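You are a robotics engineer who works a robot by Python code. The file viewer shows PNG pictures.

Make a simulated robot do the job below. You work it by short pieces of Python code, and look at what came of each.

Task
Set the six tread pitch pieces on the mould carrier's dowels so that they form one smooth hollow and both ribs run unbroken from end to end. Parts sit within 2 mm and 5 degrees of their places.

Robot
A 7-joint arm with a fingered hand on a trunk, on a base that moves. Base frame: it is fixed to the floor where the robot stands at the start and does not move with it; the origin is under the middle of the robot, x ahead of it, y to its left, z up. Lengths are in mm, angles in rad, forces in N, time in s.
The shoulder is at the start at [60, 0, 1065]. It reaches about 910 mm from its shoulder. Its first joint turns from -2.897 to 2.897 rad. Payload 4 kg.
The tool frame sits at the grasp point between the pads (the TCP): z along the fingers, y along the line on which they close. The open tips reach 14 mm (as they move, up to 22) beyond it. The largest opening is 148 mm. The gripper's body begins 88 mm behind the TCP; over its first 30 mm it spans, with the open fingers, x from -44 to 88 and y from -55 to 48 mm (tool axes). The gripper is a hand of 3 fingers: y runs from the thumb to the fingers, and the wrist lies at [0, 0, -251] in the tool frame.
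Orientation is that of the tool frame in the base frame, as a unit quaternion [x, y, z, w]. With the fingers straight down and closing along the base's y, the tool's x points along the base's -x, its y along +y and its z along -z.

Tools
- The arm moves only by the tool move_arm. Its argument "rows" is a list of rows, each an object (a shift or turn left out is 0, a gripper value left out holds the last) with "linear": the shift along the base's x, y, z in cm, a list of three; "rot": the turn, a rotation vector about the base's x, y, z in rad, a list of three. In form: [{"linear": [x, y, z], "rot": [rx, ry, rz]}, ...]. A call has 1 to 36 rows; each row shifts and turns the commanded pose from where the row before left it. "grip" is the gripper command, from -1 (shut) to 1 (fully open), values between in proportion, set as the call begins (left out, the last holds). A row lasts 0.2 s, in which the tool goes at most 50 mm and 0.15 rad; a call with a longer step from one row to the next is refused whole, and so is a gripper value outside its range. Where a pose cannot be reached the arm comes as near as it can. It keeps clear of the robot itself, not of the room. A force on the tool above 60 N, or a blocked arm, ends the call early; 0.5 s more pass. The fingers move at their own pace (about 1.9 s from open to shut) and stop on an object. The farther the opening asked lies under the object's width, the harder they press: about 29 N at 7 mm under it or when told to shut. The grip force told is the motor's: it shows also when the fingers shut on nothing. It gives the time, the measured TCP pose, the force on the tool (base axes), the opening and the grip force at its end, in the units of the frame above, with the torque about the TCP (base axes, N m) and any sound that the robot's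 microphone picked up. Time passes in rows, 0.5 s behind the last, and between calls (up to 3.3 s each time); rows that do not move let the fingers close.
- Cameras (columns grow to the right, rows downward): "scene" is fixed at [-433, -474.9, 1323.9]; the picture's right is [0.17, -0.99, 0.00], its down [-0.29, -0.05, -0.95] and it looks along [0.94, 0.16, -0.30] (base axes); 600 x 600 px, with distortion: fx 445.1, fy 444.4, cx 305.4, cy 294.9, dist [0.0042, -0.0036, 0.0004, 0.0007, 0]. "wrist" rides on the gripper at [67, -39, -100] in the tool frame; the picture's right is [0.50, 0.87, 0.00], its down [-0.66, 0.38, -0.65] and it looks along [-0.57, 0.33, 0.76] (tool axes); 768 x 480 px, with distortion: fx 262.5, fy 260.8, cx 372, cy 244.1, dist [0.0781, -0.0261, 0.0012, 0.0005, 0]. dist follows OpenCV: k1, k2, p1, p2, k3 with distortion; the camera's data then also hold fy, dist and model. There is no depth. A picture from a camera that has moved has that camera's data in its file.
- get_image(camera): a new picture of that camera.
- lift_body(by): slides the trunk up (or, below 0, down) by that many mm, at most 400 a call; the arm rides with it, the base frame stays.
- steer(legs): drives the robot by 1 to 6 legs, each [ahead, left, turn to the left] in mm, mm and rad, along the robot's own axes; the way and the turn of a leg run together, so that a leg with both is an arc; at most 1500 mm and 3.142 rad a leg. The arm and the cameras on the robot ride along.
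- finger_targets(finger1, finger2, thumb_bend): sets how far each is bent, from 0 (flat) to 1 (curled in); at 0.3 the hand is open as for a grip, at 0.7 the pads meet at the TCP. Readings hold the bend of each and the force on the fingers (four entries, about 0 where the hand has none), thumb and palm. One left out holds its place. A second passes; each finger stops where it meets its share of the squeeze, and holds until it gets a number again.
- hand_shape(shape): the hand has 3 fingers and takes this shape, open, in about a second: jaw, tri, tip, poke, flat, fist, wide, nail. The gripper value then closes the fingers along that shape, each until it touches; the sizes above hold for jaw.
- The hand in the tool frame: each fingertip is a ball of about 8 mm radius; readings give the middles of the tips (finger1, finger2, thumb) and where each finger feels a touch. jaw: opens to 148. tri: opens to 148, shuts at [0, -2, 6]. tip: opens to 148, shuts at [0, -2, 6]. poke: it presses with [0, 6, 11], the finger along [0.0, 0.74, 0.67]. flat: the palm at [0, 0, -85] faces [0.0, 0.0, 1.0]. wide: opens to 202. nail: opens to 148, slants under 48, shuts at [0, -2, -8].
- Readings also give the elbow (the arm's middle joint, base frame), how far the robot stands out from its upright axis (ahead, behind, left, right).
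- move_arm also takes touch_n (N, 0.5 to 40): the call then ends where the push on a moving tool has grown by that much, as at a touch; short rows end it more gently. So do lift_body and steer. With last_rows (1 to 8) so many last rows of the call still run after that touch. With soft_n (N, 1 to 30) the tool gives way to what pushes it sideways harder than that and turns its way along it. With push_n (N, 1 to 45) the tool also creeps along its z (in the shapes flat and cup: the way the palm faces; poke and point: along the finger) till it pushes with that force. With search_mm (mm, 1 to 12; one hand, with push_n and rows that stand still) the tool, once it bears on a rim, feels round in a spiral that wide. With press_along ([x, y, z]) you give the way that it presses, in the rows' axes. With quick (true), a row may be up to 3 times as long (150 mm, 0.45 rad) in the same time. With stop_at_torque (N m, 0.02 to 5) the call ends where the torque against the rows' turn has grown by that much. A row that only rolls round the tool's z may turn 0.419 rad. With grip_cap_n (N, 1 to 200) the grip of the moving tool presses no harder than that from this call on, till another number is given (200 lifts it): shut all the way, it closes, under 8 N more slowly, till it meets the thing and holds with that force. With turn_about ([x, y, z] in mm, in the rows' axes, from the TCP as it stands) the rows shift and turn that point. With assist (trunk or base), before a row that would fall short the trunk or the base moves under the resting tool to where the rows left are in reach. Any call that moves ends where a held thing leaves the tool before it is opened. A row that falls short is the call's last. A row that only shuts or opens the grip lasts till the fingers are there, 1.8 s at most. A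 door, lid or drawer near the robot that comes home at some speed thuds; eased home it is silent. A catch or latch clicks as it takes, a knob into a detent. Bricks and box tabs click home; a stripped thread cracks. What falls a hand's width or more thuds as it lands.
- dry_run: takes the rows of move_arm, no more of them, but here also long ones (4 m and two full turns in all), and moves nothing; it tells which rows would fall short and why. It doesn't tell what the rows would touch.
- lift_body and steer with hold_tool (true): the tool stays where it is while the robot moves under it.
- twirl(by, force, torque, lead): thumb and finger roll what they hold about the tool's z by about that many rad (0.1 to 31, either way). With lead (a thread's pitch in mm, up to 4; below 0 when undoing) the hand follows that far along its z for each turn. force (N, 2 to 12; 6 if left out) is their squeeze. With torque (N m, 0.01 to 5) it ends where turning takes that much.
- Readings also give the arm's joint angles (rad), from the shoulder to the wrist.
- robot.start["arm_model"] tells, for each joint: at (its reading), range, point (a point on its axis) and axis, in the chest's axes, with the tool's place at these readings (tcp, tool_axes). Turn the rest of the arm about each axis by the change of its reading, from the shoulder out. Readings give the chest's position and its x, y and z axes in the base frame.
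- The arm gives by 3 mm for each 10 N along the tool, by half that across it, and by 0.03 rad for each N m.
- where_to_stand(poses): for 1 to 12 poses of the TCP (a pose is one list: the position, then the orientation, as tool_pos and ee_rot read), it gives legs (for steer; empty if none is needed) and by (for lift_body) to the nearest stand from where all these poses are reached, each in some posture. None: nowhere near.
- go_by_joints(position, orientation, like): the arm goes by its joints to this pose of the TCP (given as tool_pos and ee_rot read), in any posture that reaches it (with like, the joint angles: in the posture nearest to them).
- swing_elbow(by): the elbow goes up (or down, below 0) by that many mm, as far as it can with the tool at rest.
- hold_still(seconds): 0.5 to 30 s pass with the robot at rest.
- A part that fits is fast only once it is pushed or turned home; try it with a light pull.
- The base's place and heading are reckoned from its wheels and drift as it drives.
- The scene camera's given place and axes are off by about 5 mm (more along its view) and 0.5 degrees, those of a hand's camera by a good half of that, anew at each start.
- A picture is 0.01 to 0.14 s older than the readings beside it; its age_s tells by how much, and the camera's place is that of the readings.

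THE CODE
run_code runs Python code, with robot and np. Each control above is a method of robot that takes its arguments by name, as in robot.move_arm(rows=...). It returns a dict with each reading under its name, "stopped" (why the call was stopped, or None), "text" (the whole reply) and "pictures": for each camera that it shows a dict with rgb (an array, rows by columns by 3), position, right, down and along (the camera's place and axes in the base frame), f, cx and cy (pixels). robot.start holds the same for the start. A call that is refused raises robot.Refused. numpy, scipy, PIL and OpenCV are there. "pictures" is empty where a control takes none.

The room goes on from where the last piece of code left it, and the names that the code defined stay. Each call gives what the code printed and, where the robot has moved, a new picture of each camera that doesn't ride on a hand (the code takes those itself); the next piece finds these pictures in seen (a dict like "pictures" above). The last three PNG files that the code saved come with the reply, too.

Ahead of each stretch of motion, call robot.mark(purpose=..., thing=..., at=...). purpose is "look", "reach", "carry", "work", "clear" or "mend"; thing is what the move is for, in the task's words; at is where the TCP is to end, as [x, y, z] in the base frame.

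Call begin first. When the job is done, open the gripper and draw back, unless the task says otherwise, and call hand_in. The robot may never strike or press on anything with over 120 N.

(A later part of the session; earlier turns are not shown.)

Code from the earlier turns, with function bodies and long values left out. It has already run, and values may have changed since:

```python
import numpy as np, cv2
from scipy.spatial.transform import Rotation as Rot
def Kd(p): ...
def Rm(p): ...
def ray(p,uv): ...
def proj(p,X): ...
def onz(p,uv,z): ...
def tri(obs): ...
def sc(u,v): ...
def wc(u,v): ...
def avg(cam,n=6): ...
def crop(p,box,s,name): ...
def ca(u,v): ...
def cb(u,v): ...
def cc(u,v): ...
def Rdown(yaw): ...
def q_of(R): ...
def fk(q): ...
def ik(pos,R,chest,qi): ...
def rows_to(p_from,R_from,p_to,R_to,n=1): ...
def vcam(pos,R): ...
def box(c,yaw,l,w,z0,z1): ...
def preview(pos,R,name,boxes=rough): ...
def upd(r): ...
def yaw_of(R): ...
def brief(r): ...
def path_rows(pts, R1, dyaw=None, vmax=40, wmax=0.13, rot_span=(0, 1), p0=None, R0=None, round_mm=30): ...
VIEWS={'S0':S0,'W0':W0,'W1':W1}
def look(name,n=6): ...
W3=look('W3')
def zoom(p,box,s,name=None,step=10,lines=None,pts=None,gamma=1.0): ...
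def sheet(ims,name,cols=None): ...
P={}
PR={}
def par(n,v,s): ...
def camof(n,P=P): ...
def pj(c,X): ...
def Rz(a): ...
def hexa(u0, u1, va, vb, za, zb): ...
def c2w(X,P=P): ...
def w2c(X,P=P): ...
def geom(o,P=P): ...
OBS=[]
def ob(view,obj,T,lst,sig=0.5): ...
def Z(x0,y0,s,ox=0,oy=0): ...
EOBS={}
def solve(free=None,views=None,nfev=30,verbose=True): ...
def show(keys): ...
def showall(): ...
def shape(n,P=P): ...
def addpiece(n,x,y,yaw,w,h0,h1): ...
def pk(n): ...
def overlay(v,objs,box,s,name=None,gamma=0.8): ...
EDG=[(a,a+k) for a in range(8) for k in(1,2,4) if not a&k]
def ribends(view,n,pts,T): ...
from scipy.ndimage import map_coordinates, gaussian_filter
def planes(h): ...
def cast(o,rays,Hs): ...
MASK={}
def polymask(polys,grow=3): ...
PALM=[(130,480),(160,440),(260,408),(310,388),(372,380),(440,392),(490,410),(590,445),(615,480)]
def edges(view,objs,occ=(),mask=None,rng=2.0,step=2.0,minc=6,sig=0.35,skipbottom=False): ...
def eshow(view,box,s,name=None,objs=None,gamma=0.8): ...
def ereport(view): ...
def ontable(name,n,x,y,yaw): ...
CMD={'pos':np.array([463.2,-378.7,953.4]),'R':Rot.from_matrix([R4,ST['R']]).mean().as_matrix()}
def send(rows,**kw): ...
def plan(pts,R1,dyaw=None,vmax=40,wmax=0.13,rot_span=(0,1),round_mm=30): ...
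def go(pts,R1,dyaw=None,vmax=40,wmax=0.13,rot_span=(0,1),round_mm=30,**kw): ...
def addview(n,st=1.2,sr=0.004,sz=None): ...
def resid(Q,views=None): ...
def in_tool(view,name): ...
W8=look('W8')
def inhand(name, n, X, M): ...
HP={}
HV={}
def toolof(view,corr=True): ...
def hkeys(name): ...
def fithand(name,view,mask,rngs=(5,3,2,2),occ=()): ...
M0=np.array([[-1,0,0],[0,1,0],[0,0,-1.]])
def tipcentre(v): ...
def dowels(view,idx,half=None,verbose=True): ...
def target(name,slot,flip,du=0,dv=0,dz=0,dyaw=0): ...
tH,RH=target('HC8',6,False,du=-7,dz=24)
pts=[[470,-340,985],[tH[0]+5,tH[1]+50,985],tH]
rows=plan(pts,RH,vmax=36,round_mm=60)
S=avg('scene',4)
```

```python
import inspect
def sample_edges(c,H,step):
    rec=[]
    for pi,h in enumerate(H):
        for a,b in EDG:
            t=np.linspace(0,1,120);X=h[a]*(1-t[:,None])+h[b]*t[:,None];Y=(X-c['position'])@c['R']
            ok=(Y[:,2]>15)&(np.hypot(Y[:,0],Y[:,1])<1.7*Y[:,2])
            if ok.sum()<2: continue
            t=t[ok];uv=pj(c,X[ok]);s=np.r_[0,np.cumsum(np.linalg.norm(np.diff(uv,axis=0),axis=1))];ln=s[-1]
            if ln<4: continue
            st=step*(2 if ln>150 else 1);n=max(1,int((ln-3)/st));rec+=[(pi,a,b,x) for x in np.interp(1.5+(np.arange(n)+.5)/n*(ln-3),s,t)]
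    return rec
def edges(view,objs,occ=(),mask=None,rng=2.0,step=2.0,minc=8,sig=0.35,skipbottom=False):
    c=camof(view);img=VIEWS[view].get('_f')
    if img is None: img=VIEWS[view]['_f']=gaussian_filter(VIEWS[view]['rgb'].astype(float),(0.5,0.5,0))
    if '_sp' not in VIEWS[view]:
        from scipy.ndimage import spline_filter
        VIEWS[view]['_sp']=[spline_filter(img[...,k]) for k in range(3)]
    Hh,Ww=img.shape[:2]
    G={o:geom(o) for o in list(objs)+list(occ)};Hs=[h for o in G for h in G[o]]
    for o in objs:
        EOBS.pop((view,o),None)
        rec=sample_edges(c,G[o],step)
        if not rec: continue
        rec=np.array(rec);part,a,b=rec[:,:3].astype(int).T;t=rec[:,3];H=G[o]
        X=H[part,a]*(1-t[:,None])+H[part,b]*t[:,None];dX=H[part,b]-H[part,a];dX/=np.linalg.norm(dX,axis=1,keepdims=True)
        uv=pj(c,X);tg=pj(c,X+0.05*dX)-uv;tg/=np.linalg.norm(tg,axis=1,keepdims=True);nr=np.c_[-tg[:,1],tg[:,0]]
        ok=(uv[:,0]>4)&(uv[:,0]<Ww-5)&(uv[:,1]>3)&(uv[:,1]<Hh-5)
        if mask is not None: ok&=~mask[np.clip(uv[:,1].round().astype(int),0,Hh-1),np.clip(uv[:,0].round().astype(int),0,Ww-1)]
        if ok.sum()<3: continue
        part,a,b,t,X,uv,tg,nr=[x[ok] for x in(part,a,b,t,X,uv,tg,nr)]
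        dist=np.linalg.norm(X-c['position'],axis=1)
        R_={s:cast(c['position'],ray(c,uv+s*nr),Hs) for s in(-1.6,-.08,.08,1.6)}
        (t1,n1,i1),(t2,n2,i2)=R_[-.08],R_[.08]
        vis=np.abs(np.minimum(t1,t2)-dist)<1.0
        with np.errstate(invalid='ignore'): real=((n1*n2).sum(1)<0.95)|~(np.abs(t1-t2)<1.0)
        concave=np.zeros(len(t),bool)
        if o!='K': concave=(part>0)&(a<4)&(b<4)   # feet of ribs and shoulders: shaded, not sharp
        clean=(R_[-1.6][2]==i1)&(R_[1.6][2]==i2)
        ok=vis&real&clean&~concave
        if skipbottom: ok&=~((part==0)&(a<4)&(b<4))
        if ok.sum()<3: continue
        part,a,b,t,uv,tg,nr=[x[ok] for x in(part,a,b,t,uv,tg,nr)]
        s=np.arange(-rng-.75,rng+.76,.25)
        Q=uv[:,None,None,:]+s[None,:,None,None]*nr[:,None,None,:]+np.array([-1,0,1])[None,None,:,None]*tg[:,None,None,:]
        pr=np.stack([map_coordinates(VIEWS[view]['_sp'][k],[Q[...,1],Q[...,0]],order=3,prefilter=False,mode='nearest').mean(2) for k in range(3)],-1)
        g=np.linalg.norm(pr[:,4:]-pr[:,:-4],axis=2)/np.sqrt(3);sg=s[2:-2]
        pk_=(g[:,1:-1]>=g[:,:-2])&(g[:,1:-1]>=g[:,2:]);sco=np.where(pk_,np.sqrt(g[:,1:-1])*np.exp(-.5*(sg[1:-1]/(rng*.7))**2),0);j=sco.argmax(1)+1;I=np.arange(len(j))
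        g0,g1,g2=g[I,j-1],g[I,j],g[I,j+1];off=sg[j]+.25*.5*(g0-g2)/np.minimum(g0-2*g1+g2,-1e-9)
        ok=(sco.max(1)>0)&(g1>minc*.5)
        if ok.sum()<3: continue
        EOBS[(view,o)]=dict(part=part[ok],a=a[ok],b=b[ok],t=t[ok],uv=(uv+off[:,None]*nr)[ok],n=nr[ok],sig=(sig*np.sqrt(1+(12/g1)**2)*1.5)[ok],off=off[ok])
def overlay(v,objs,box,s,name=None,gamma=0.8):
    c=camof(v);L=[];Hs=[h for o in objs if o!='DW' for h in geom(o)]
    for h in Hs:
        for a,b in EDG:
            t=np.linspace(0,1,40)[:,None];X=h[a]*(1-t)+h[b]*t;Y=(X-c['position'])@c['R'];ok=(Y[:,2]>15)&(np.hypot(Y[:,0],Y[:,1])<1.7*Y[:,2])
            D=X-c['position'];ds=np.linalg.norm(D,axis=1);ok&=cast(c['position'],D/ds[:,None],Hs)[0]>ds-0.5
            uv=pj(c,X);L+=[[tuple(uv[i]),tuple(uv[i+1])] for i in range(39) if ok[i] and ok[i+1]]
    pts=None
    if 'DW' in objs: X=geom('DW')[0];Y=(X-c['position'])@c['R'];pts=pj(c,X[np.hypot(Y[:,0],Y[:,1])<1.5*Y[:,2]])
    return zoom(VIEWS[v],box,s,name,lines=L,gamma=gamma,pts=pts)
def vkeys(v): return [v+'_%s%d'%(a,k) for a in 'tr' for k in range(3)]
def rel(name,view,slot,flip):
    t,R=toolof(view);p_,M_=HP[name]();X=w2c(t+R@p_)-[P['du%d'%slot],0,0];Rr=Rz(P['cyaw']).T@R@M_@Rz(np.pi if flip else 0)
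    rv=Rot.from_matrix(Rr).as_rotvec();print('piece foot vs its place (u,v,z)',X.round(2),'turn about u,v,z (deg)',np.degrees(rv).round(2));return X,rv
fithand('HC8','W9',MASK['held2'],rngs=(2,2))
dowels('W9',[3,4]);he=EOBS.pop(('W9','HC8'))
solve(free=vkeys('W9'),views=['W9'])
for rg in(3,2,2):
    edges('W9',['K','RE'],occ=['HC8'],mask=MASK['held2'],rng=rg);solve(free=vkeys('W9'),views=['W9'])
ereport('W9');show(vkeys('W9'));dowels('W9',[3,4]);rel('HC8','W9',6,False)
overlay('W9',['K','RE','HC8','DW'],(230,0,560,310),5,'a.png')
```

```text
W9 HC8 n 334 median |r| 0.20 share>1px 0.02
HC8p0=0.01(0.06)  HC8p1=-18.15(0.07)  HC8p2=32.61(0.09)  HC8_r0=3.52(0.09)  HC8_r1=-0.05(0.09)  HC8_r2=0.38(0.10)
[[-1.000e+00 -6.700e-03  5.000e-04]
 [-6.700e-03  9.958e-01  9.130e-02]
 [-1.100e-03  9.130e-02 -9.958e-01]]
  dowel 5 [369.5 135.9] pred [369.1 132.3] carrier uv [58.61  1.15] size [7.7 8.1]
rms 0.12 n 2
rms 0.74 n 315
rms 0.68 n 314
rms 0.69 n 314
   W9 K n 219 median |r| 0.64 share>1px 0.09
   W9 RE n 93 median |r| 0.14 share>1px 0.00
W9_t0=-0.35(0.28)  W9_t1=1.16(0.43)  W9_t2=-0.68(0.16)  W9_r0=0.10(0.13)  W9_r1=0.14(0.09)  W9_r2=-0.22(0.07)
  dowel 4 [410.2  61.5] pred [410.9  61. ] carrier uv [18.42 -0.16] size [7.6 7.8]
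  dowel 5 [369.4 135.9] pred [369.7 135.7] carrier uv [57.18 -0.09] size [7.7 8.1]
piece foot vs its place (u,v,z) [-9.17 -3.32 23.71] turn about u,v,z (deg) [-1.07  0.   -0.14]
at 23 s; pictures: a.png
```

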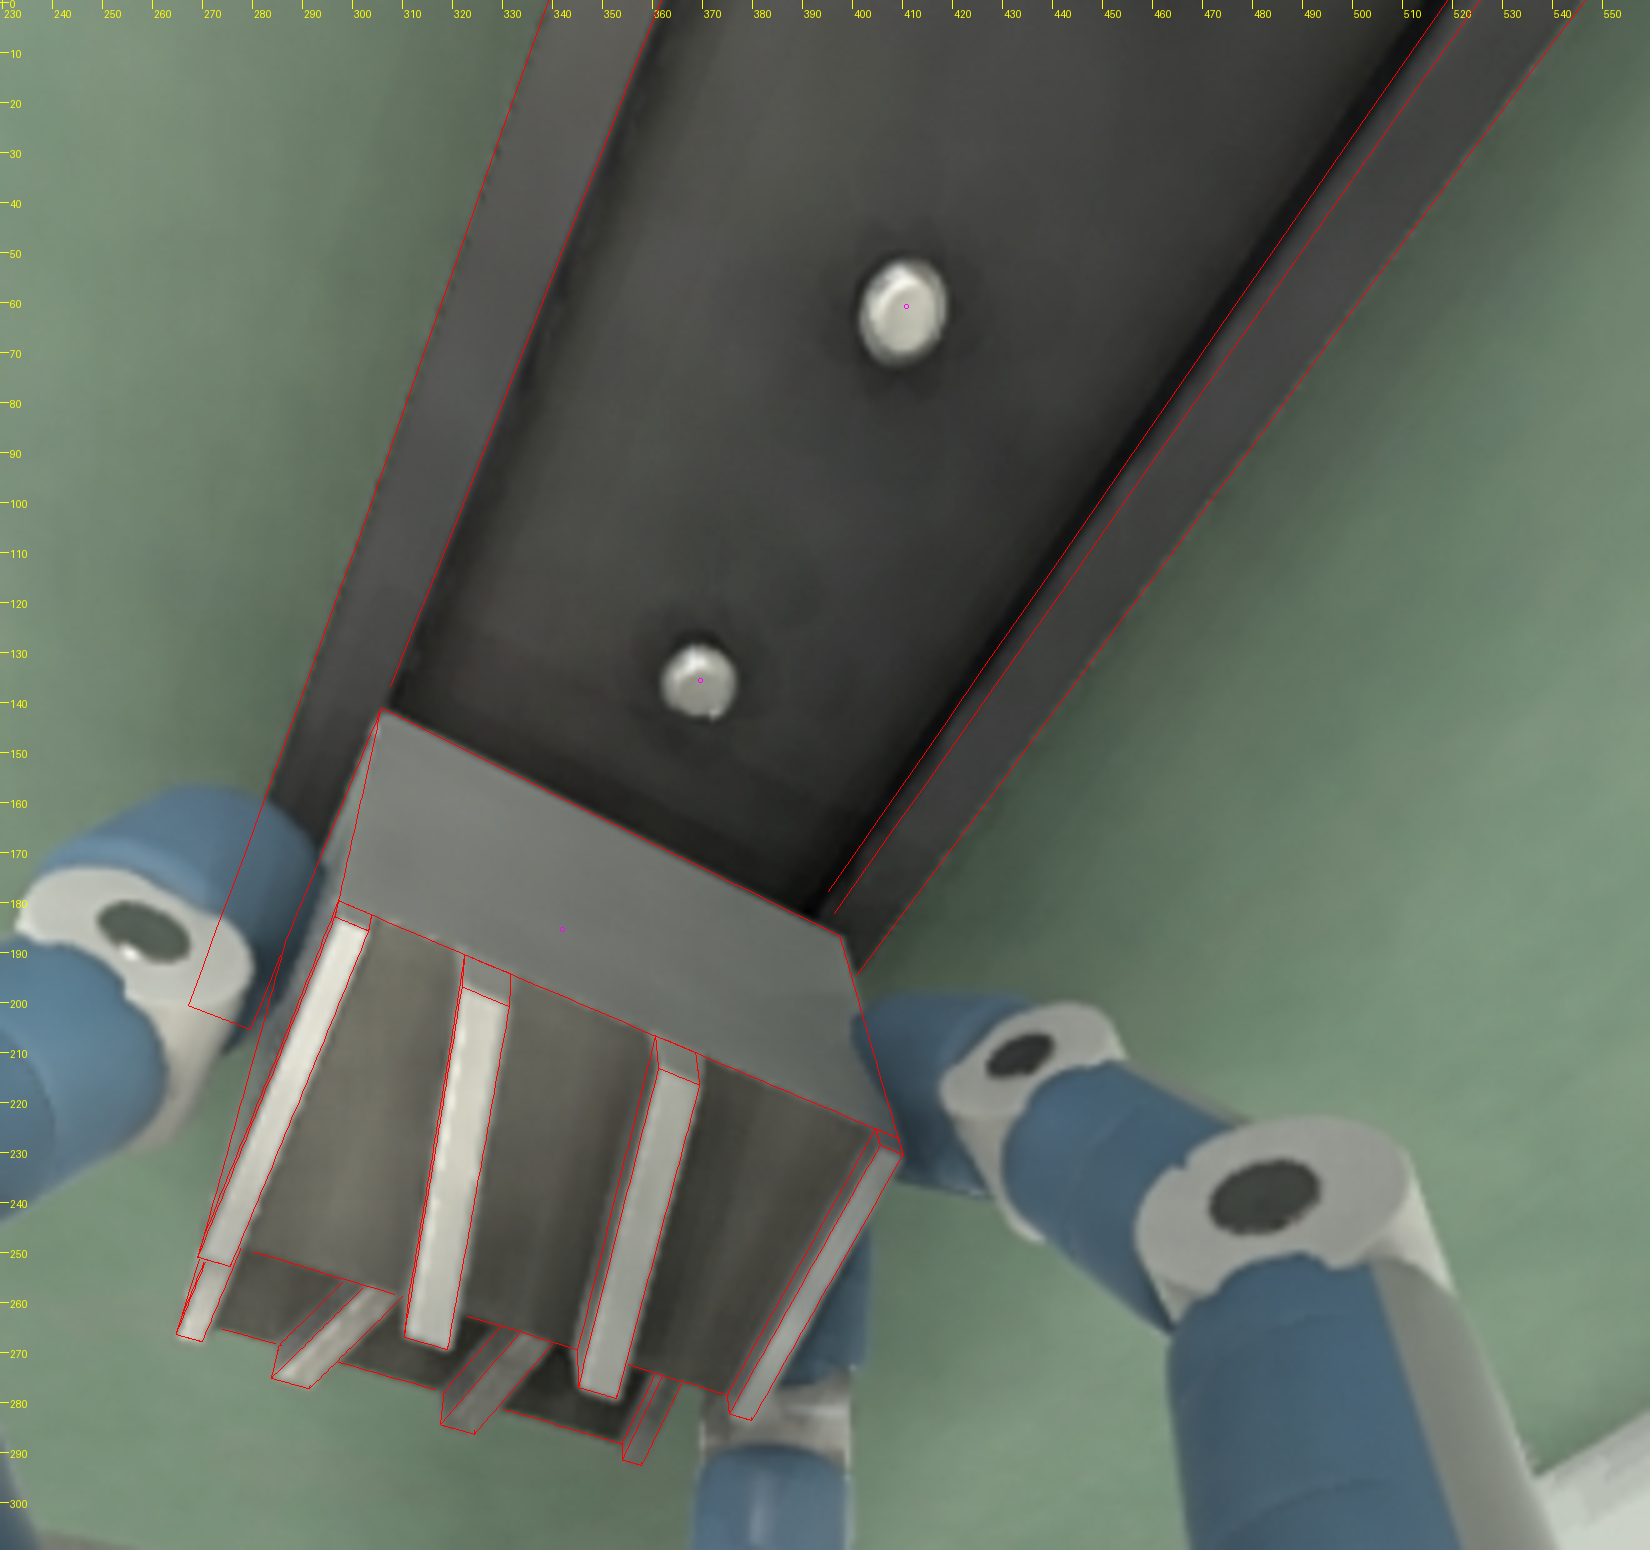

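```python
def corrected(name,view,slot,flip,goal,rotfrac=(1,1,1)):
    X,rv=rel(name,view,slot,flip);t,R=toolof(view);p_,M_=HP[name]();Kc=Rz(P['cyaw'])
    dR=Rot.from_rotvec(-Kc@(rv*np.array(rotfrac))).as_matrix()
    foot=t+R@p_;new=foot+Kc@(np.array(goal)-X);t2=new-dR@R@p_
    return CMD['pos']+(t2-t),dR@CMD['R']
def measure(name,view,slot,flip,mask,dw,objs=('K',),occ=(),rng0=3):
    fithand(name,view,mask,rngs=(3,2,2),occ=occ);EOBS.pop((view,name),None)
    for it in range(2):
        dowels(view,dw,half=None,verbose=False)
        if any(o[0]==view for o in OBS): solve(free=vkeys(view),views=[view],verbose=False)
    for rg in(rng0,2,2):
        edges(view,list(objs),occ=[name]+[o for o in occ if o not in objs],mask=mask,rng=rg);dropinner(view);solve(free=vkeys(view),views=[view],verbose=False)
    ereport(view);show(vkeys(view));dowels(view,dw);return rel(name,view,slot,flip)
def dropinner(view):
    e=EOBS.get((view,'K'))
    if e is None: return
    bad=((e['part']>0)&(e['a']<4)&(e['b']<4))|((e['part']==0)&(e['a']<4)&(e['b']<4))
    EOBS[(view,'K')]={k:v[~bad] for k,v in e.items()}
dropinner('W9');solve(free=[k for k in P if not k.startswith('H')],nfev=8)
show(['cx','cy','cyaw','zt','vi','vo','hr','hd','L','he0','he1','he2','her0','her1','her2']);show(vkeys('W9'))
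measure('HC8','W9',6,False,MASK['held2'],[3,4],objs=('K','RE'))
t1,R1=corrected('HC8','W9',6,False,(-3.0,0,14),(0.6,1,1));t2,R2=corrected('HC8','W9',6,False,(-0.9,0,8.5),(0.6,1,1))
r=go([t1,t2],R2,vmax=5,rot_span=(0,.5),round_mm=3,touch_n=3)
W10=look('W10');addview('W10');measure('HC8','W10',6,False,MASK['held2'],[3,4],objs=('K','RE'))
overlay('W10',['K','RE','HC8','DW'],(230,0,560,330),4,'a.png')
```

```text
rms 0.74 n 4263
cx=433.75(0.99)  cy=-763.18(0.74)  cyaw=-96.21(0.11)  zt=855.43(2.77)  vi=29.77(0.06)  vo=37.75(0.07)  hr=5.56(0.17)  hd=5.34(0.21)  L=54.78(0.10)  he0=5.11(0.94)  he1=-2.69(0.62)  he2=-1.66(2.70)  her0=-0.35(0.10)  her1=0.17(0.11)  her2=0.28(0.11)
W9_t0=-0.44(0.83)  W9_t1=0.57(0.87)  W9_t2=-0.20(0.53)  W9_r0=0.23(0.15)  W9_r1=-0.01(0.13)  W9_r2=-0.19(0.11)
   W9 HC8 n 334 median |r| 0.20 share>1px 0.02
   W9 K n 164 median |r| 0.15 share>1px 0.01
   W9 RE n 93 median |r| 0.13 share>1px 0.00
HC8p0=0.28(0.06)  HC8p1=-18.34(0.07)  HC8p2=32.62(0.09)  HC8_r0=3.51(0.09)  HC8_r1=-0.04(0.09)  HC8_r2=0.37(0.10)
[[-1.000e+00 -6.500e-03  3.000e-04]
 [-6.500e-03  9.958e-01  9.120e-02]
 [-9.000e-04  9.120e-02 -9.958e-01]]
   W9 K n 162 median |r| 0.15 share>1px 0.00
   W9 RE n 92 median |r| 0.12 share>1px 0.00
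W9_t0=-0.40(0.30)  W9_t1=0.54(0.38)  W9_t2=-0.18(0.16)  W9_r0=0.24(0.12)  W9_r1=0.00(0.10)  W9_r2=-0.19(0.07)
  dowel 4 [410.2  61.5] pred [410.2  61.5] carrier uv [1.81e+01 1.00e-02] size [7.6 7.9]
  dowel 5 [369.4 135.9] pred [369.4 135.9] carrier uv [5.699e+01 5.000e-02] size [7.7 8.1]
piece foot vs its place (u,v,z) [-9.41 -3.32 24.03] turn about u,v,z (deg) [-0.95  0.17 -0.14]
piece foot vs its place (u,v,z) [-9.41 -3.32 24.03] turn about u,v,z (deg) [-0.95  0.17 -0.14]
piece foot vs its place (u,v,z) [-9.41 -3.32 24.03] turn about u,v,z (deg) [-0.95  0.17 -0.14]
t 24.6 pos [440.8, -857.3, 914.7] yaw -5.74 zaxis [ 0.084 -0.016 -0.996] F [-0.1, 1.2, -1.7] M [-0.03, -0.03, -0.01] stopped None
   bend [0.64, 0.64, 0.47] ff [6.4, 5.9, 0.0, 0.1, 12.2, 0.1] tips [[10.8, 16.7, 8.2], [-10.9, 16.7, 7.4], [0.5, -50.5, 6.1]] q [0.433, 1.045, -1.054, 1.227, 0.969, 1.311, -1.358] chest [30.5, -385.4, 1064.7]
   cmd [ 441.5 -857.9  913.5] meas-cmd [-0.7  0.6  1.2] [-0.0029  0.0086 -0.0018]
   >> touch: [[11.1, 10.9, 8.2], [-11.0, 10.6, 7.9], [0.4, -45.7, 5.5]]
W10 tool from camera data [ 441.1 -857.1  914.1] yaw -5.68 [ 0.0849 -0.0157 -0.9963]
   W10 HC8 n 338 median |r| 0.19 share>1px 0.03
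HC8p0=0.44(0.06)  HC8p1=-18.41(0.07)  HC8p2=32.46(0.09)  HC8_r0=3.66(0.09)  HC8_r1=0.25(0.09)  HC8_r2=0.39(0.09)
[[-1.     -0.0066 -0.0048]
 [-0.007   0.9956  0.0936]
 [ 0.0042  0.0937 -0.9956]]
   W10 K n 163 median |r| 0.14 share>1px 0.00
   W10 RE n 170 median |r| 0.21 share>1px 0.05
W10_t0=-0.61(0.23)  W10_t1=0.69(0.28)  W10_t2=0.35(0.13)  W10_r0=0.16(0.10)  W10_r1=-0.10(0.08)  W10_r2=-0.19(0.06)
  dowel 4 [420.3  39.6] pred [420.2  39.7] carrier uv [18.09  0.03] size [7.7 7.9]
  dowel 5 [372.  128.2] pred [371.7 128.2] carrier uv [56.94  0.09] size [7.6 8.2]
piece foot vs its place (u,v,z) [-1.23  1.17  9.05] turn about u,v,z (deg) [-0.35  0.03 -0.08]
at 25 s; pictures: scene, a.png
```

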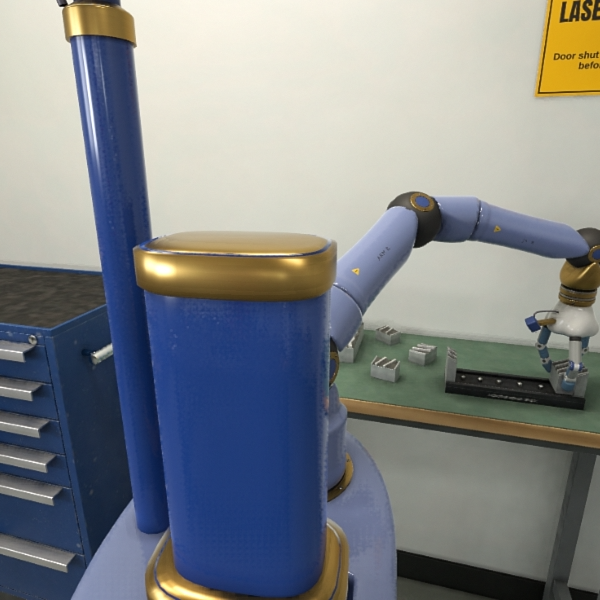

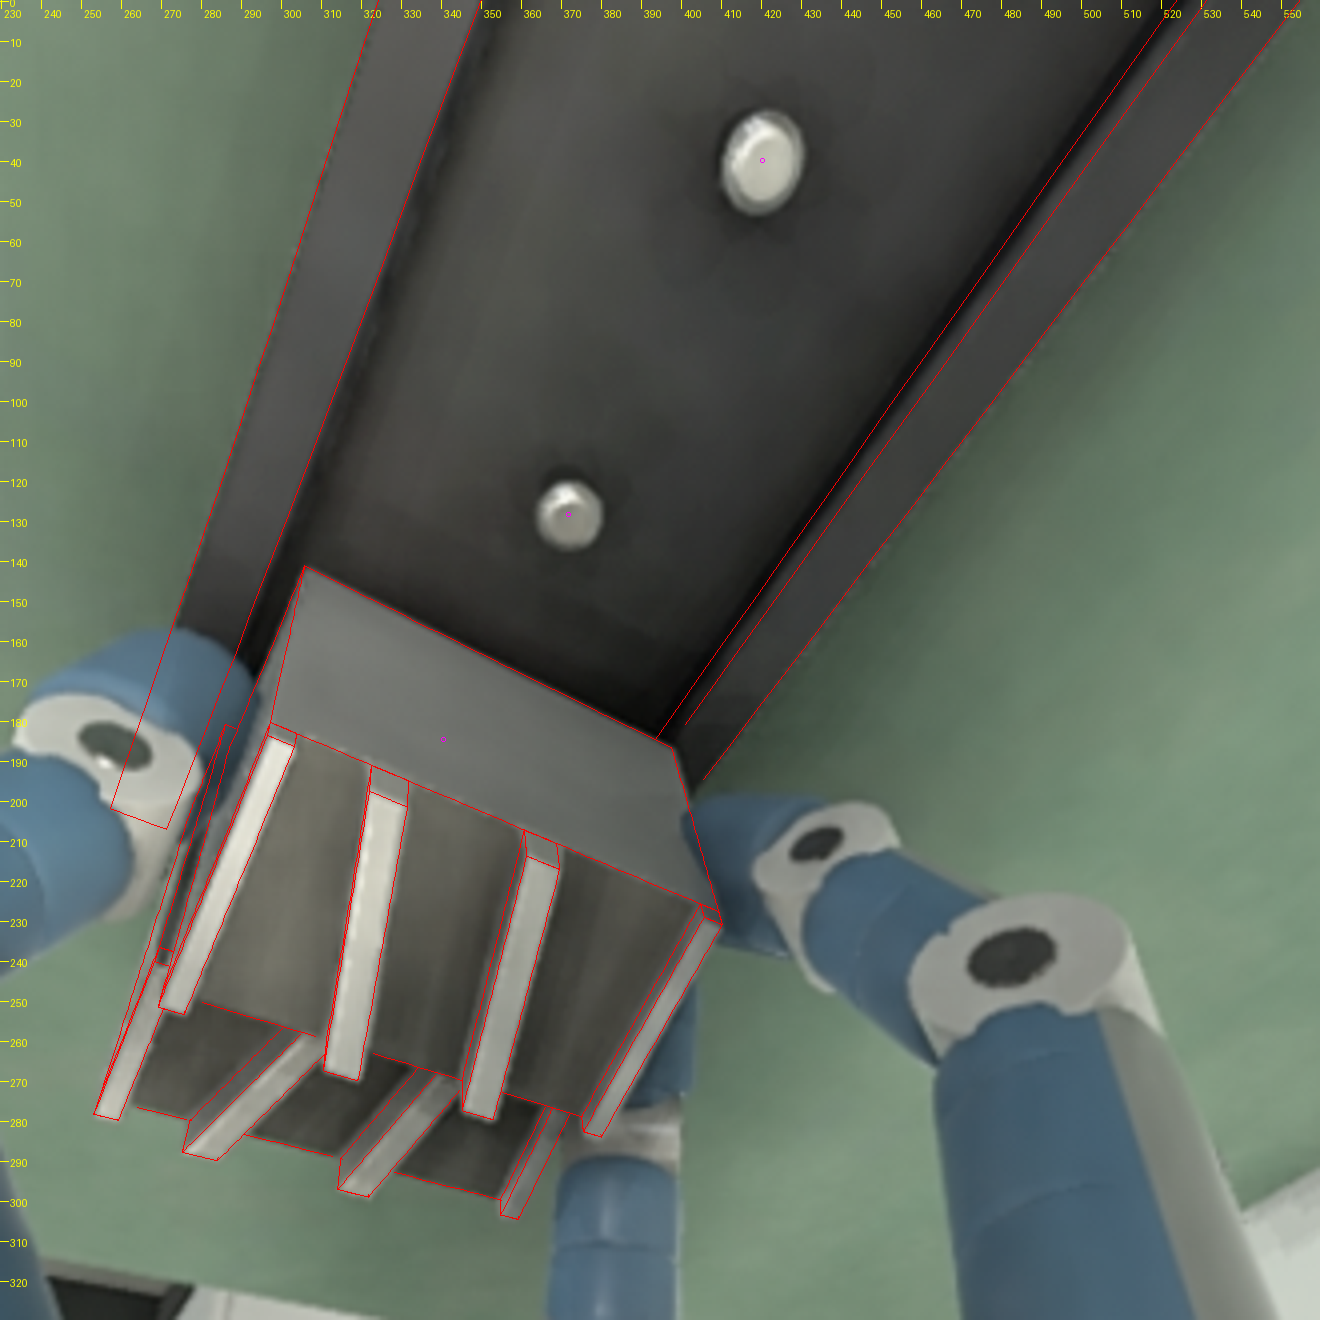

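```python
t1,R1=corrected('HC8','W10',6,False,(-0.1,0,7),(0,0,0));t2,_=corrected('HC8','W10',6,False,(-0.1,0,-2),(0,0,0))
rows=[{'linear':((t1-CMD['pos'])/10).tolist()}]+[{'linear':((t2-t1)/10/5).tolist()}]*5
r=send(rows,touch_n=5);print(r['text'].split('\n')[0])
W11=look('W11');addview('W11');measure('HC8','W11',6,False,MASK['held2'],[3,4],objs=('K','RE'))
overlay('W11',['K','RE','HC8','DW'],(230,0,560,330),4,'a.png')
```

```text
piece foot vs its place (u,v,z) [-1.23  1.17  9.05] turn about u,v,z (deg) [-0.35  0.03 -0.08]
piece foot vs its place (u,v,z) [-1.23  1.17  9.05] turn about u,v,z (deg) [-0.35  0.03 -0.08]
t 25.6 pos [440.3, -857.5, 914.5] yaw -5.75 zaxis [ 0.083 -0.014 -0.996] F [0.0, 0.1, -0.9] M [0.01, -0.01, -0.02] stopped stopped in row 3: the force on the tool changed by as much as was asked; the commanded pose now lies on the row's line, as far along as the tool got
   bend [0.64, 0.64, 0.47] ff [6.6, 6.2, 0.0, 0.0, 12.6, 0.0] tips [[10.8, 16.7, 8.2], [-10.9, 16.7, 7.4], [-0.2, -48.9, 5.1]] q [0.435, 1.045, -1.052, 1.227, 0.967, 1.309, -1.356] chest [30.4, -385.5, 1064.7]
   cmd [ 440.3 -857.5  914.5] meas-cmd [0. 0. 0.] [0. 0. 0.]
   >> touch: [[11.2, 11.9, 8.4], [-10.9, 11.7, 6.9], [0.3, -44.0, 5.7]]
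clock: 25.6
W11 tool from camera data [ 440.6 -857.3  914. ] yaw -5.73 [ 0.0846 -0.0153 -0.9963]
   W11 HC8 n 334 median |r| 0.20 share>1px 0.02
HC8p0=0.37(0.06)  HC8p1=-18.12(0.07)  HC8p2=32.34(0.09)  HC8_r0=3.83(0.09)  HC8_r1=0.04(0.10)  HC8_r2=0.37(0.09)
[[-1.000e+00 -6.400e-03 -1.100e-03]
 [-6.500e-03  9.953e-01  9.670e-02]
 [ 5.000e-04  9.670e-02 -9.953e-01]]
   W11 K n 163 median |r| 0.17 share>1px 0.00
   W11 RE n 169 median |r| 0.23 share>1px 0.02
W11_t0=-0.90(0.22)  W11_t1=0.49(0.28)  W11_t2=0.30(0.13)  W11_r0=0.18(0.10)  W11_r1=-0.19(0.08)  W11_r2=-0.11(0.06)
  dowel 4 [421.5  39.2] pred [421.6  39.6] carrier uv [18.04 -0.13] size [7.8 7.5]
  dowel 5 [373.  128.1] pred [372.9 128.2] carrier uv [56.92  0.06] size [8.1 8. ]
piece foot vs its place (u,v,z) [-0.85  1.02  9.  ] turn about u,v,z (deg) [-0.46 -0.12 -0.03]
at 26 s; pictures: scene, a.png
```

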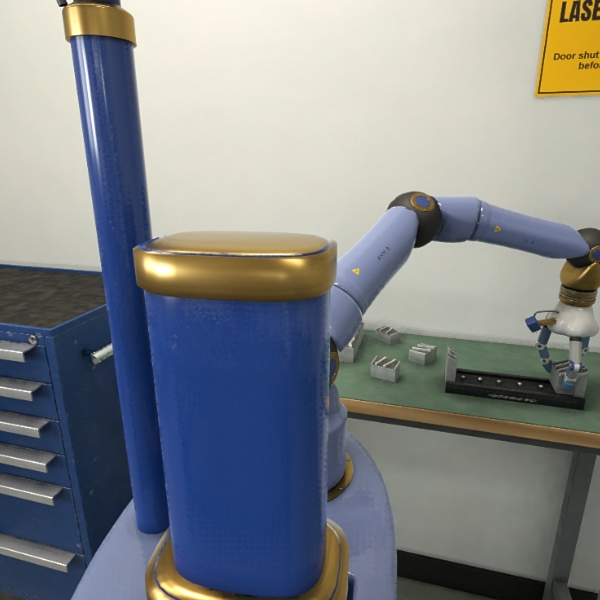

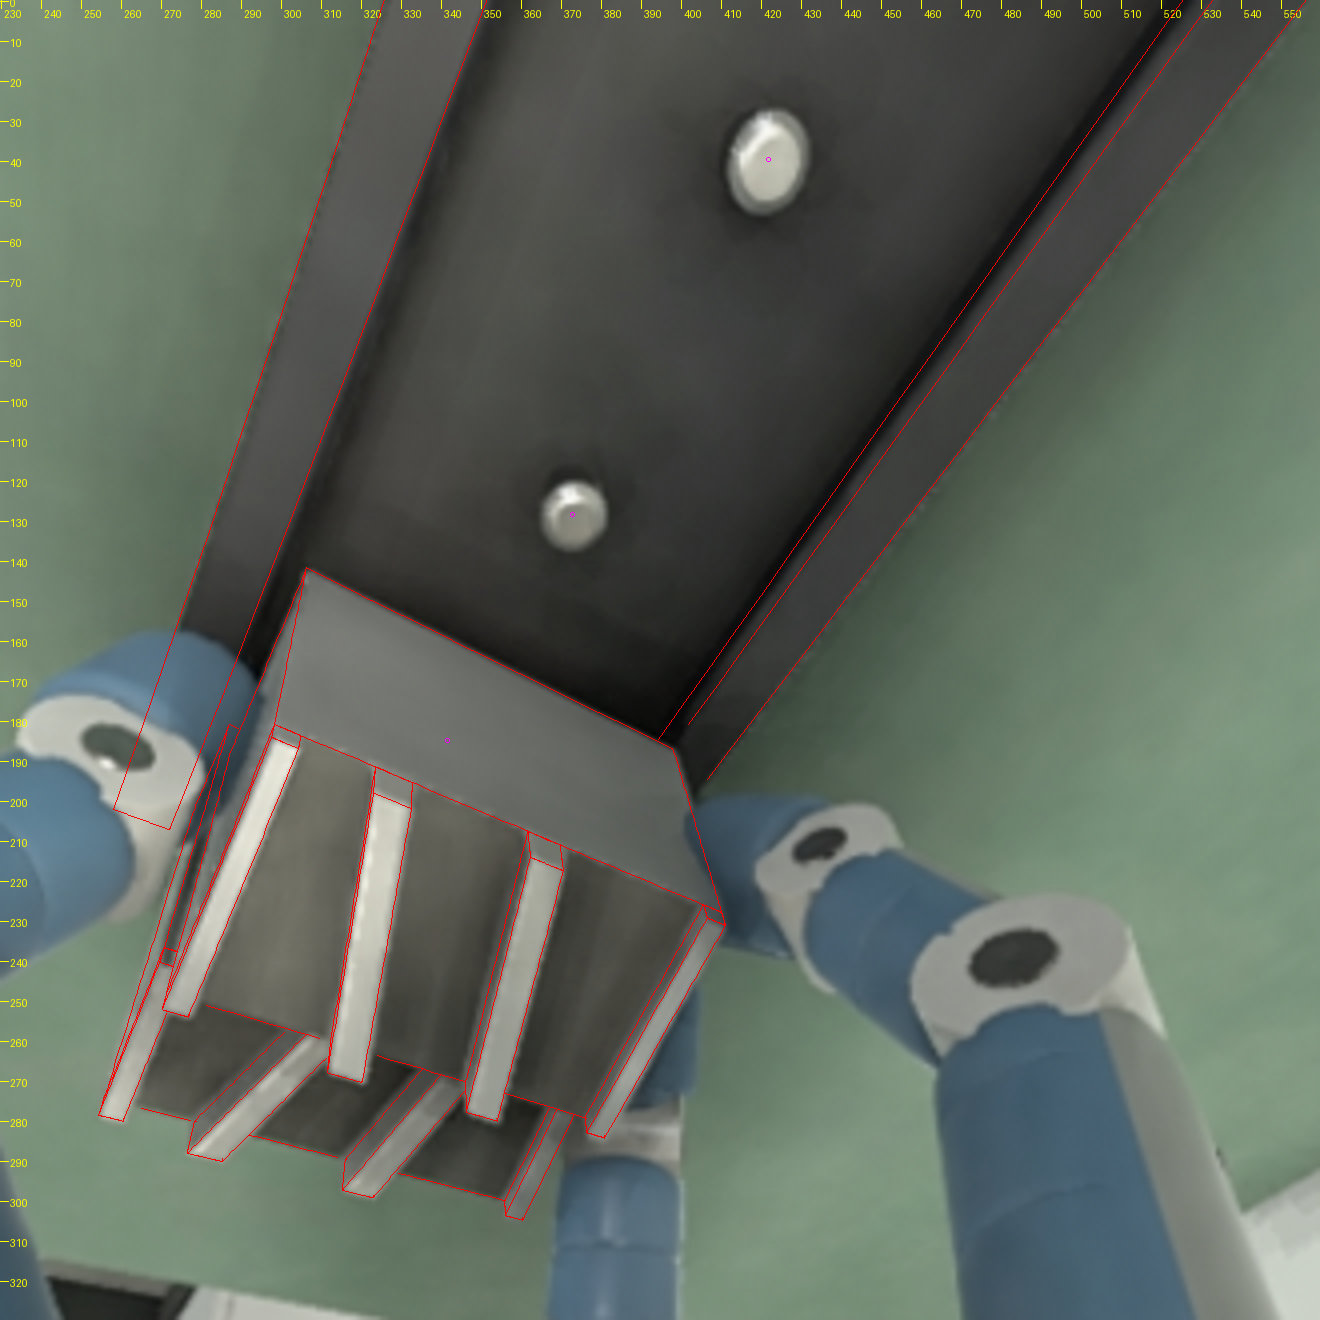

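```python
t1,R1=corrected('HC8','W11',6,False,(-0.05,0,9),(0,0,0))
r=send([{'linear':((t1-CMD['pos'])/10).tolist()},{'linear':[0,0,0]},{'linear':[0,0,0]}])
W12=look('W12');addview('W12');measure('HC8','W12',6,False,MASK['held2'],[3,4],objs=('K','RE'))
sheet([zoom(W12,(400,20,445,65),12,gamma=.7),zoom(W12,(350,105,395,150),12,gamma=.7),zoom(W3,(55,135,100,180),12,gamma=.7)],'a.png')
```

```text
piece foot vs its place (u,v,z) [-0.85  1.02  9.  ] turn about u,v,z (deg) [-0.46 -0.12 -0.03]
t 26.2 pos [437.9, -858.6, 913.6] yaw -5.75 zaxis [ 0.083 -0.014 -0.996] F [0.2, 0.7, -2.0] M [-0.03, 0.0, 0.01] stopped None
   bend [0.64, 0.64, 0.47] ff [6.5, 6.2, 0.1, 0.1, 12.5, 0.0] tips [[10.8, 16.7, 8.2], [-10.9, 16.7, 7.4], [-0.2, -48.9, 5.1]] q [0.435, 1.044, -1.051, 1.232, 0.967, 1.306, -1.363] chest [30.4, -385.5, 1064.7]
   cmd [ 439.2 -858.2  914.5] meas-cmd [-1.3 -0.4 -0.9] [0. 0. 0.]
   >> mean force: [0.32, 0.35, -1.89]
   >> touch: [[11.0, 12.0, 8.5], [-10.2, 11.4, 7.5], [0.0, -44.8, 6.3]]
W12 tool from camera data [ 439.5 -857.6  913.1] yaw -5.83 [ 0.0849 -0.0141 -0.9963]
   W12 HC8 n 333 median |r| 0.20 share>1px 0.02
HC8p0=0.29(0.07)  HC8p1=-18.03(0.07)  HC8p2=32.51(0.09)  HC8_r0=3.71(0.09)  HC8_r1=-0.08(0.10)  HC8_r2=0.27(0.10)
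[[-1.     -0.0047  0.001 ]
 [-0.0046  0.9955  0.0945]
 [-0.0015  0.0945 -0.9955]]
   W12 K n 166 median |r| 0.16 share>1px 0.01
   W12 RE n 155 median |r| 0.17 share>1px 0.01
W12_t0=-1.88(0.21)  W12_t1=0.24(0.29)  W12_t2=0.11(0.13)  W12_r0=0.18(0.11)  W12_r1=-0.24(0.08)  W12_r2=0.03(0.06)
  dowel 4 [426.5  40.6] pred [426.5  40.9] carrier uv [18.02 -0.07] size [7.6 7.9]
  dowel 5 [376.7 129.8] pred [376.7 129.6] carrier uv [57.06  0.08] size [7.8 8.4]
piece foot vs its place (u,v,z) [-0.13 -0.58  7.8 ] turn about u,v,z (deg) [-0.27 -0.16  0.1 ]
at 26 s; pictures: scene, a.png
```

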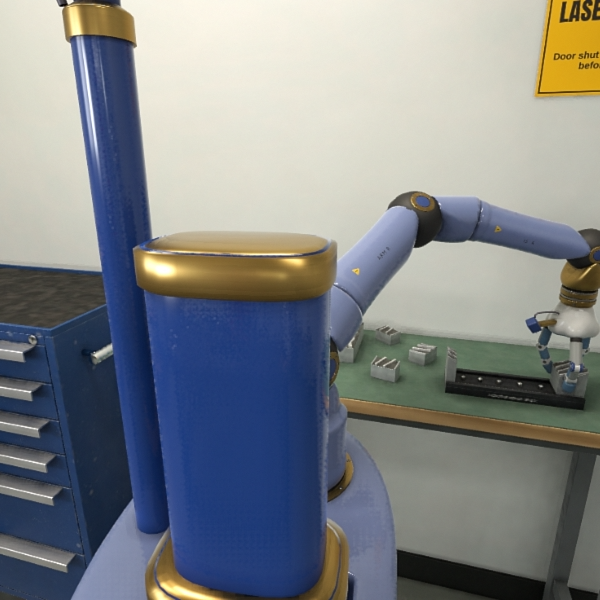

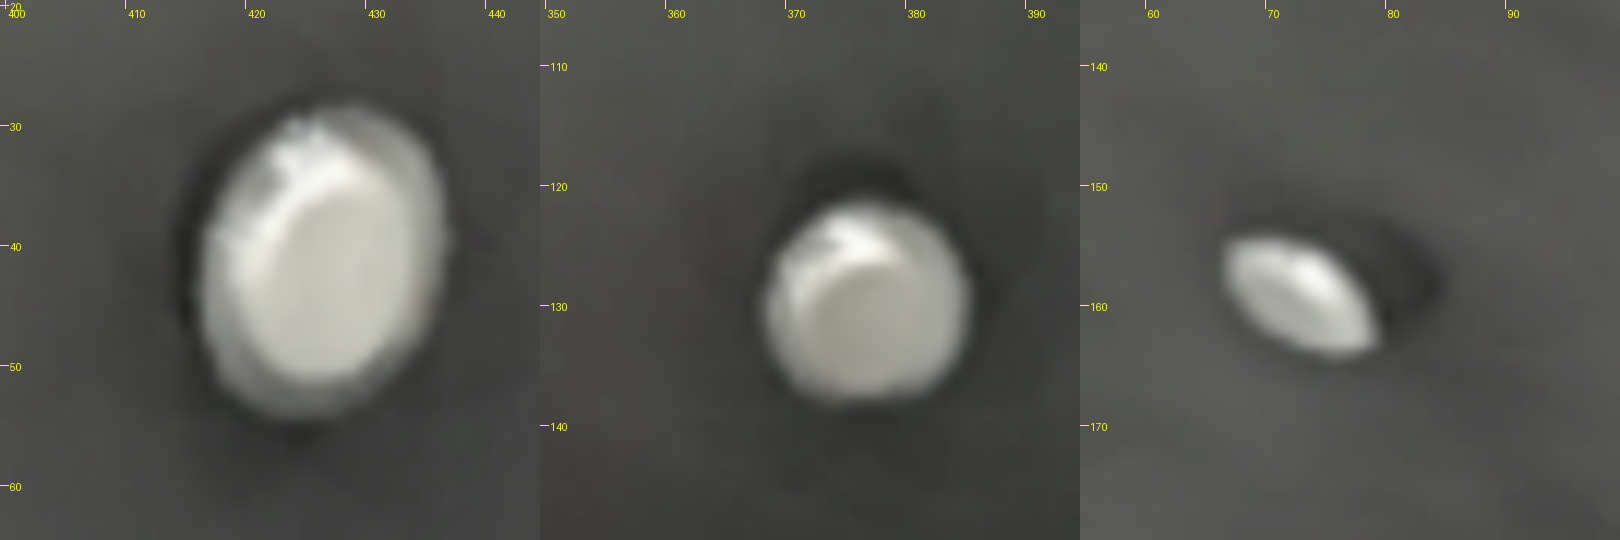

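```python
t1,_=corrected('HC8','W12',6,False,(-0.1,-0.3,-2.5),(0,0,0))
r=send([{'linear':((t1-CMD['pos'])/10/5).tolist()}]*5,touch_n=6)
W13=look('W13');addview('W13');measure('HC8','W13',6,False,MASK['held2'],[4],objs=('K','RE'))
overlay('W13',['K','RE','HC8','DW'],(230,0,560,330),4,'a.png')
```

```text
piece foot vs its place (u,v,z) [-0.13 -0.58  7.8 ] turn about u,v,z (deg) [-0.27 -0.16  0.1 ]
t 28.1 pos [438.7, -858.8, 907.1] yaw -5.74 zaxis [ 0.081 -0.015 -0.997] F [-1.9, 0.1, 0.2] M [-0.01, 0.02, -0.02] stopped stopped in row 5: the force on the tool changed by as much as was asked; the commanded pose now lies on the row's line, as far along as the tool got
   bend [0.64, 0.64, 0.47] ff [6.4, 5.8, 0.0, 0.0, 13.1, 0.0] tips [[10.8, 16.7, 8.2], [-10.9, 16.7, 7.4], [-0.3, -50.1, 5.0]] q [0.438, 1.052, -1.04, 1.232, 0.969, 1.295, -1.363] chest [30.3, -385.5, 1064.7]
   cmd [ 438.7 -858.8  907.1] meas-cmd [0. 0. 0.] [0. 0. 0.]
   >> touch: [[11.3, 12.3, 7.7], [-11.1, 11.7, 7.3], [0.6, -43.6, 5.3]]
W13 tool from camera data [ 439.9 -858.1  905.8] yaw -5.70 [ 0.0828 -0.0159 -0.9964]
   W13 HC8 n 339 median |r| 0.20 share>1px 0.03
HC8p0=0.54(0.07)  HC8p1=-18.19(0.07)  HC8p2=32.40(0.10)  HC8_r0=4.01(0.09)  HC8_r1=0.78(0.10)  HC8_r2=0.19(0.10)
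[[-0.9999 -0.0025 -0.0137]
 [-0.0038  0.995   0.0998]
 [ 0.0134  0.0999 -0.9949]]
   W13 K n 158 median |r| 0.16 share>1px 0.00
   W13 RE n 169 median |r| 0.22 share>1px 0.02
W13_t0=-1.87(0.19)  W13_t1=0.03(0.28)  W13_t2=0.46(0.12)  W13_r0=0.30(0.10)  W13_r1=-0.33(0.07)  W13_r2=-0.06(0.06)
  dowel 5 [377.7 133.7] pred [377.7 133.6] carrier uv [57.04  0.  ] size [7.7 8. ]
piece foot vs its place (u,v,z) [ 0.16 -0.24  0.92] turn about u,v,z (deg) [-0.62  0.68  0.26]
at 28 s; pictures: scene, a.png
```

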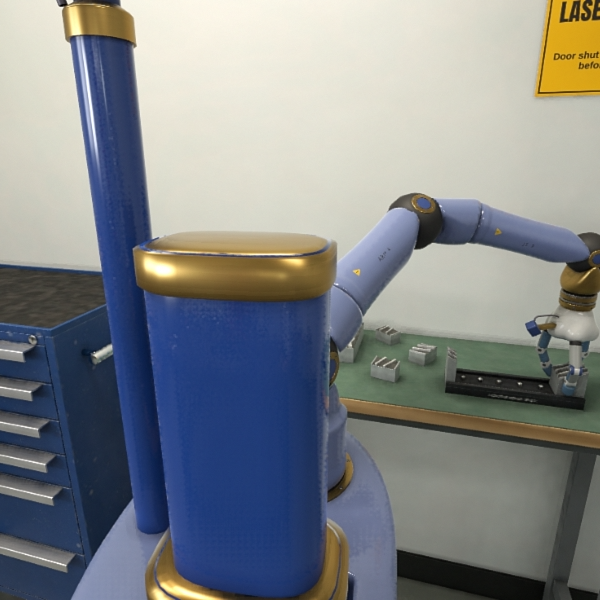

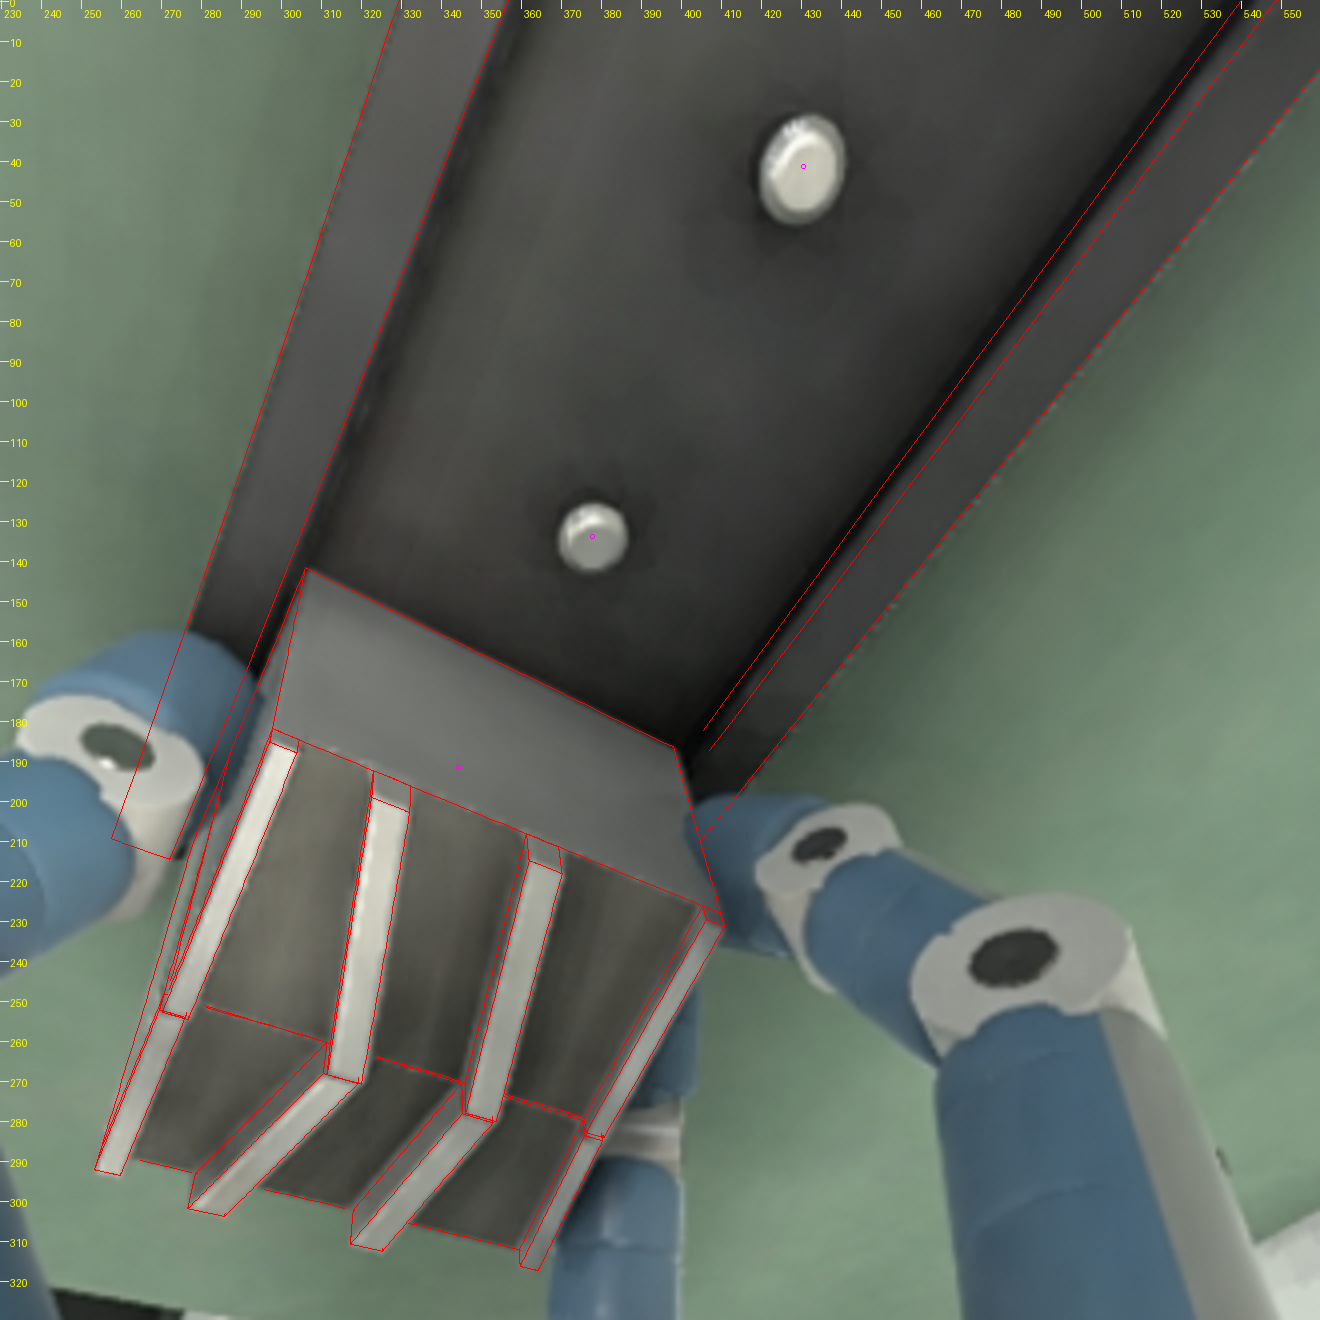

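```python
robot.mark(purpose='clear',thing='tread pitch piece',at=[440,-850,975])
r=send([{'linear':[0,0,0]}],grip_cap_n=4)
r=upd(robot.finger_targets(finger1=0.52,finger2=0.52,thumb_bend=0.33));brief(r);print(r.get('touch'),r.get('mean force'));print([l for l in r['text'].split('\n') if 'sound' in l or 'heard' in l])
W14=look('W14');addview('W14');VIEWS['W14']['like']='W13';HV['HC8']='W13'
overlay('W14',['K','RE','HC8','DW'],(150,0,600,380),3,'a.png')
```

```text
t 28.7 pos [440.7, -859.7, 907.2] yaw -5.66 zaxis [ 0.081 -0.015 -0.997] F [2.6, -0.5, 0.6] M [-0.01, 0.02, -0.03] stopped None
   bend [0.64, 0.64, 0.46] ff [2.8, 2.3, 0.0, 0.1, 2.4, 0.0] tips [[11.0, 14.8, 7.2], [-10.0, 14.9, 7.2], [-0.2, -53.1, 5.8]] q [0.438, 1.052, -1.04, 1.23, 0.969, 1.295, -1.361] chest [30.6, -385.5, 1064.7]
   cmd [ 438.7 -858.8  907.1] meas-cmd [ 2.  -0.9  0.1] [-0.      0.0001  0.0015]
   >> mean force: [1.51, -0.21, 0.14]
   >> touch: [[11.5, 8.0, 6.7], [-12.1, 9.0, 7.4], [-0.3, -46.6, 6.1]]
t 30.0 pos [440.0, -857.6, 906.5] yaw -5.74 zaxis [ 0.081 -0.015 -0.997] F [0.8, 0.0, -0.4] M [0.02, -0.06, 0.04] stopped None
   bend [0.62, 0.61, 0.43] ff [0.0, 0.1, 0.1, 0.1, 0.0, 0.0] tips [[15.8, 18.0, 6.7], [-16.0, 17.8, 6.9], [-0.3, -62.6, 7.6]] q [0.44, 1.054, -1.038, 1.232, 0.97, 1.292, -1.361] chest [30.3, -385.5, 1064.7]
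None [1.71, -0.33, 0.23]
[]
W14 tool from camera data [ 440.2 -858.1  906. ] yaw -5.86 [ 0.0829 -0.0161 -0.9964]
at 30 s; pictures: scene, a.png
```

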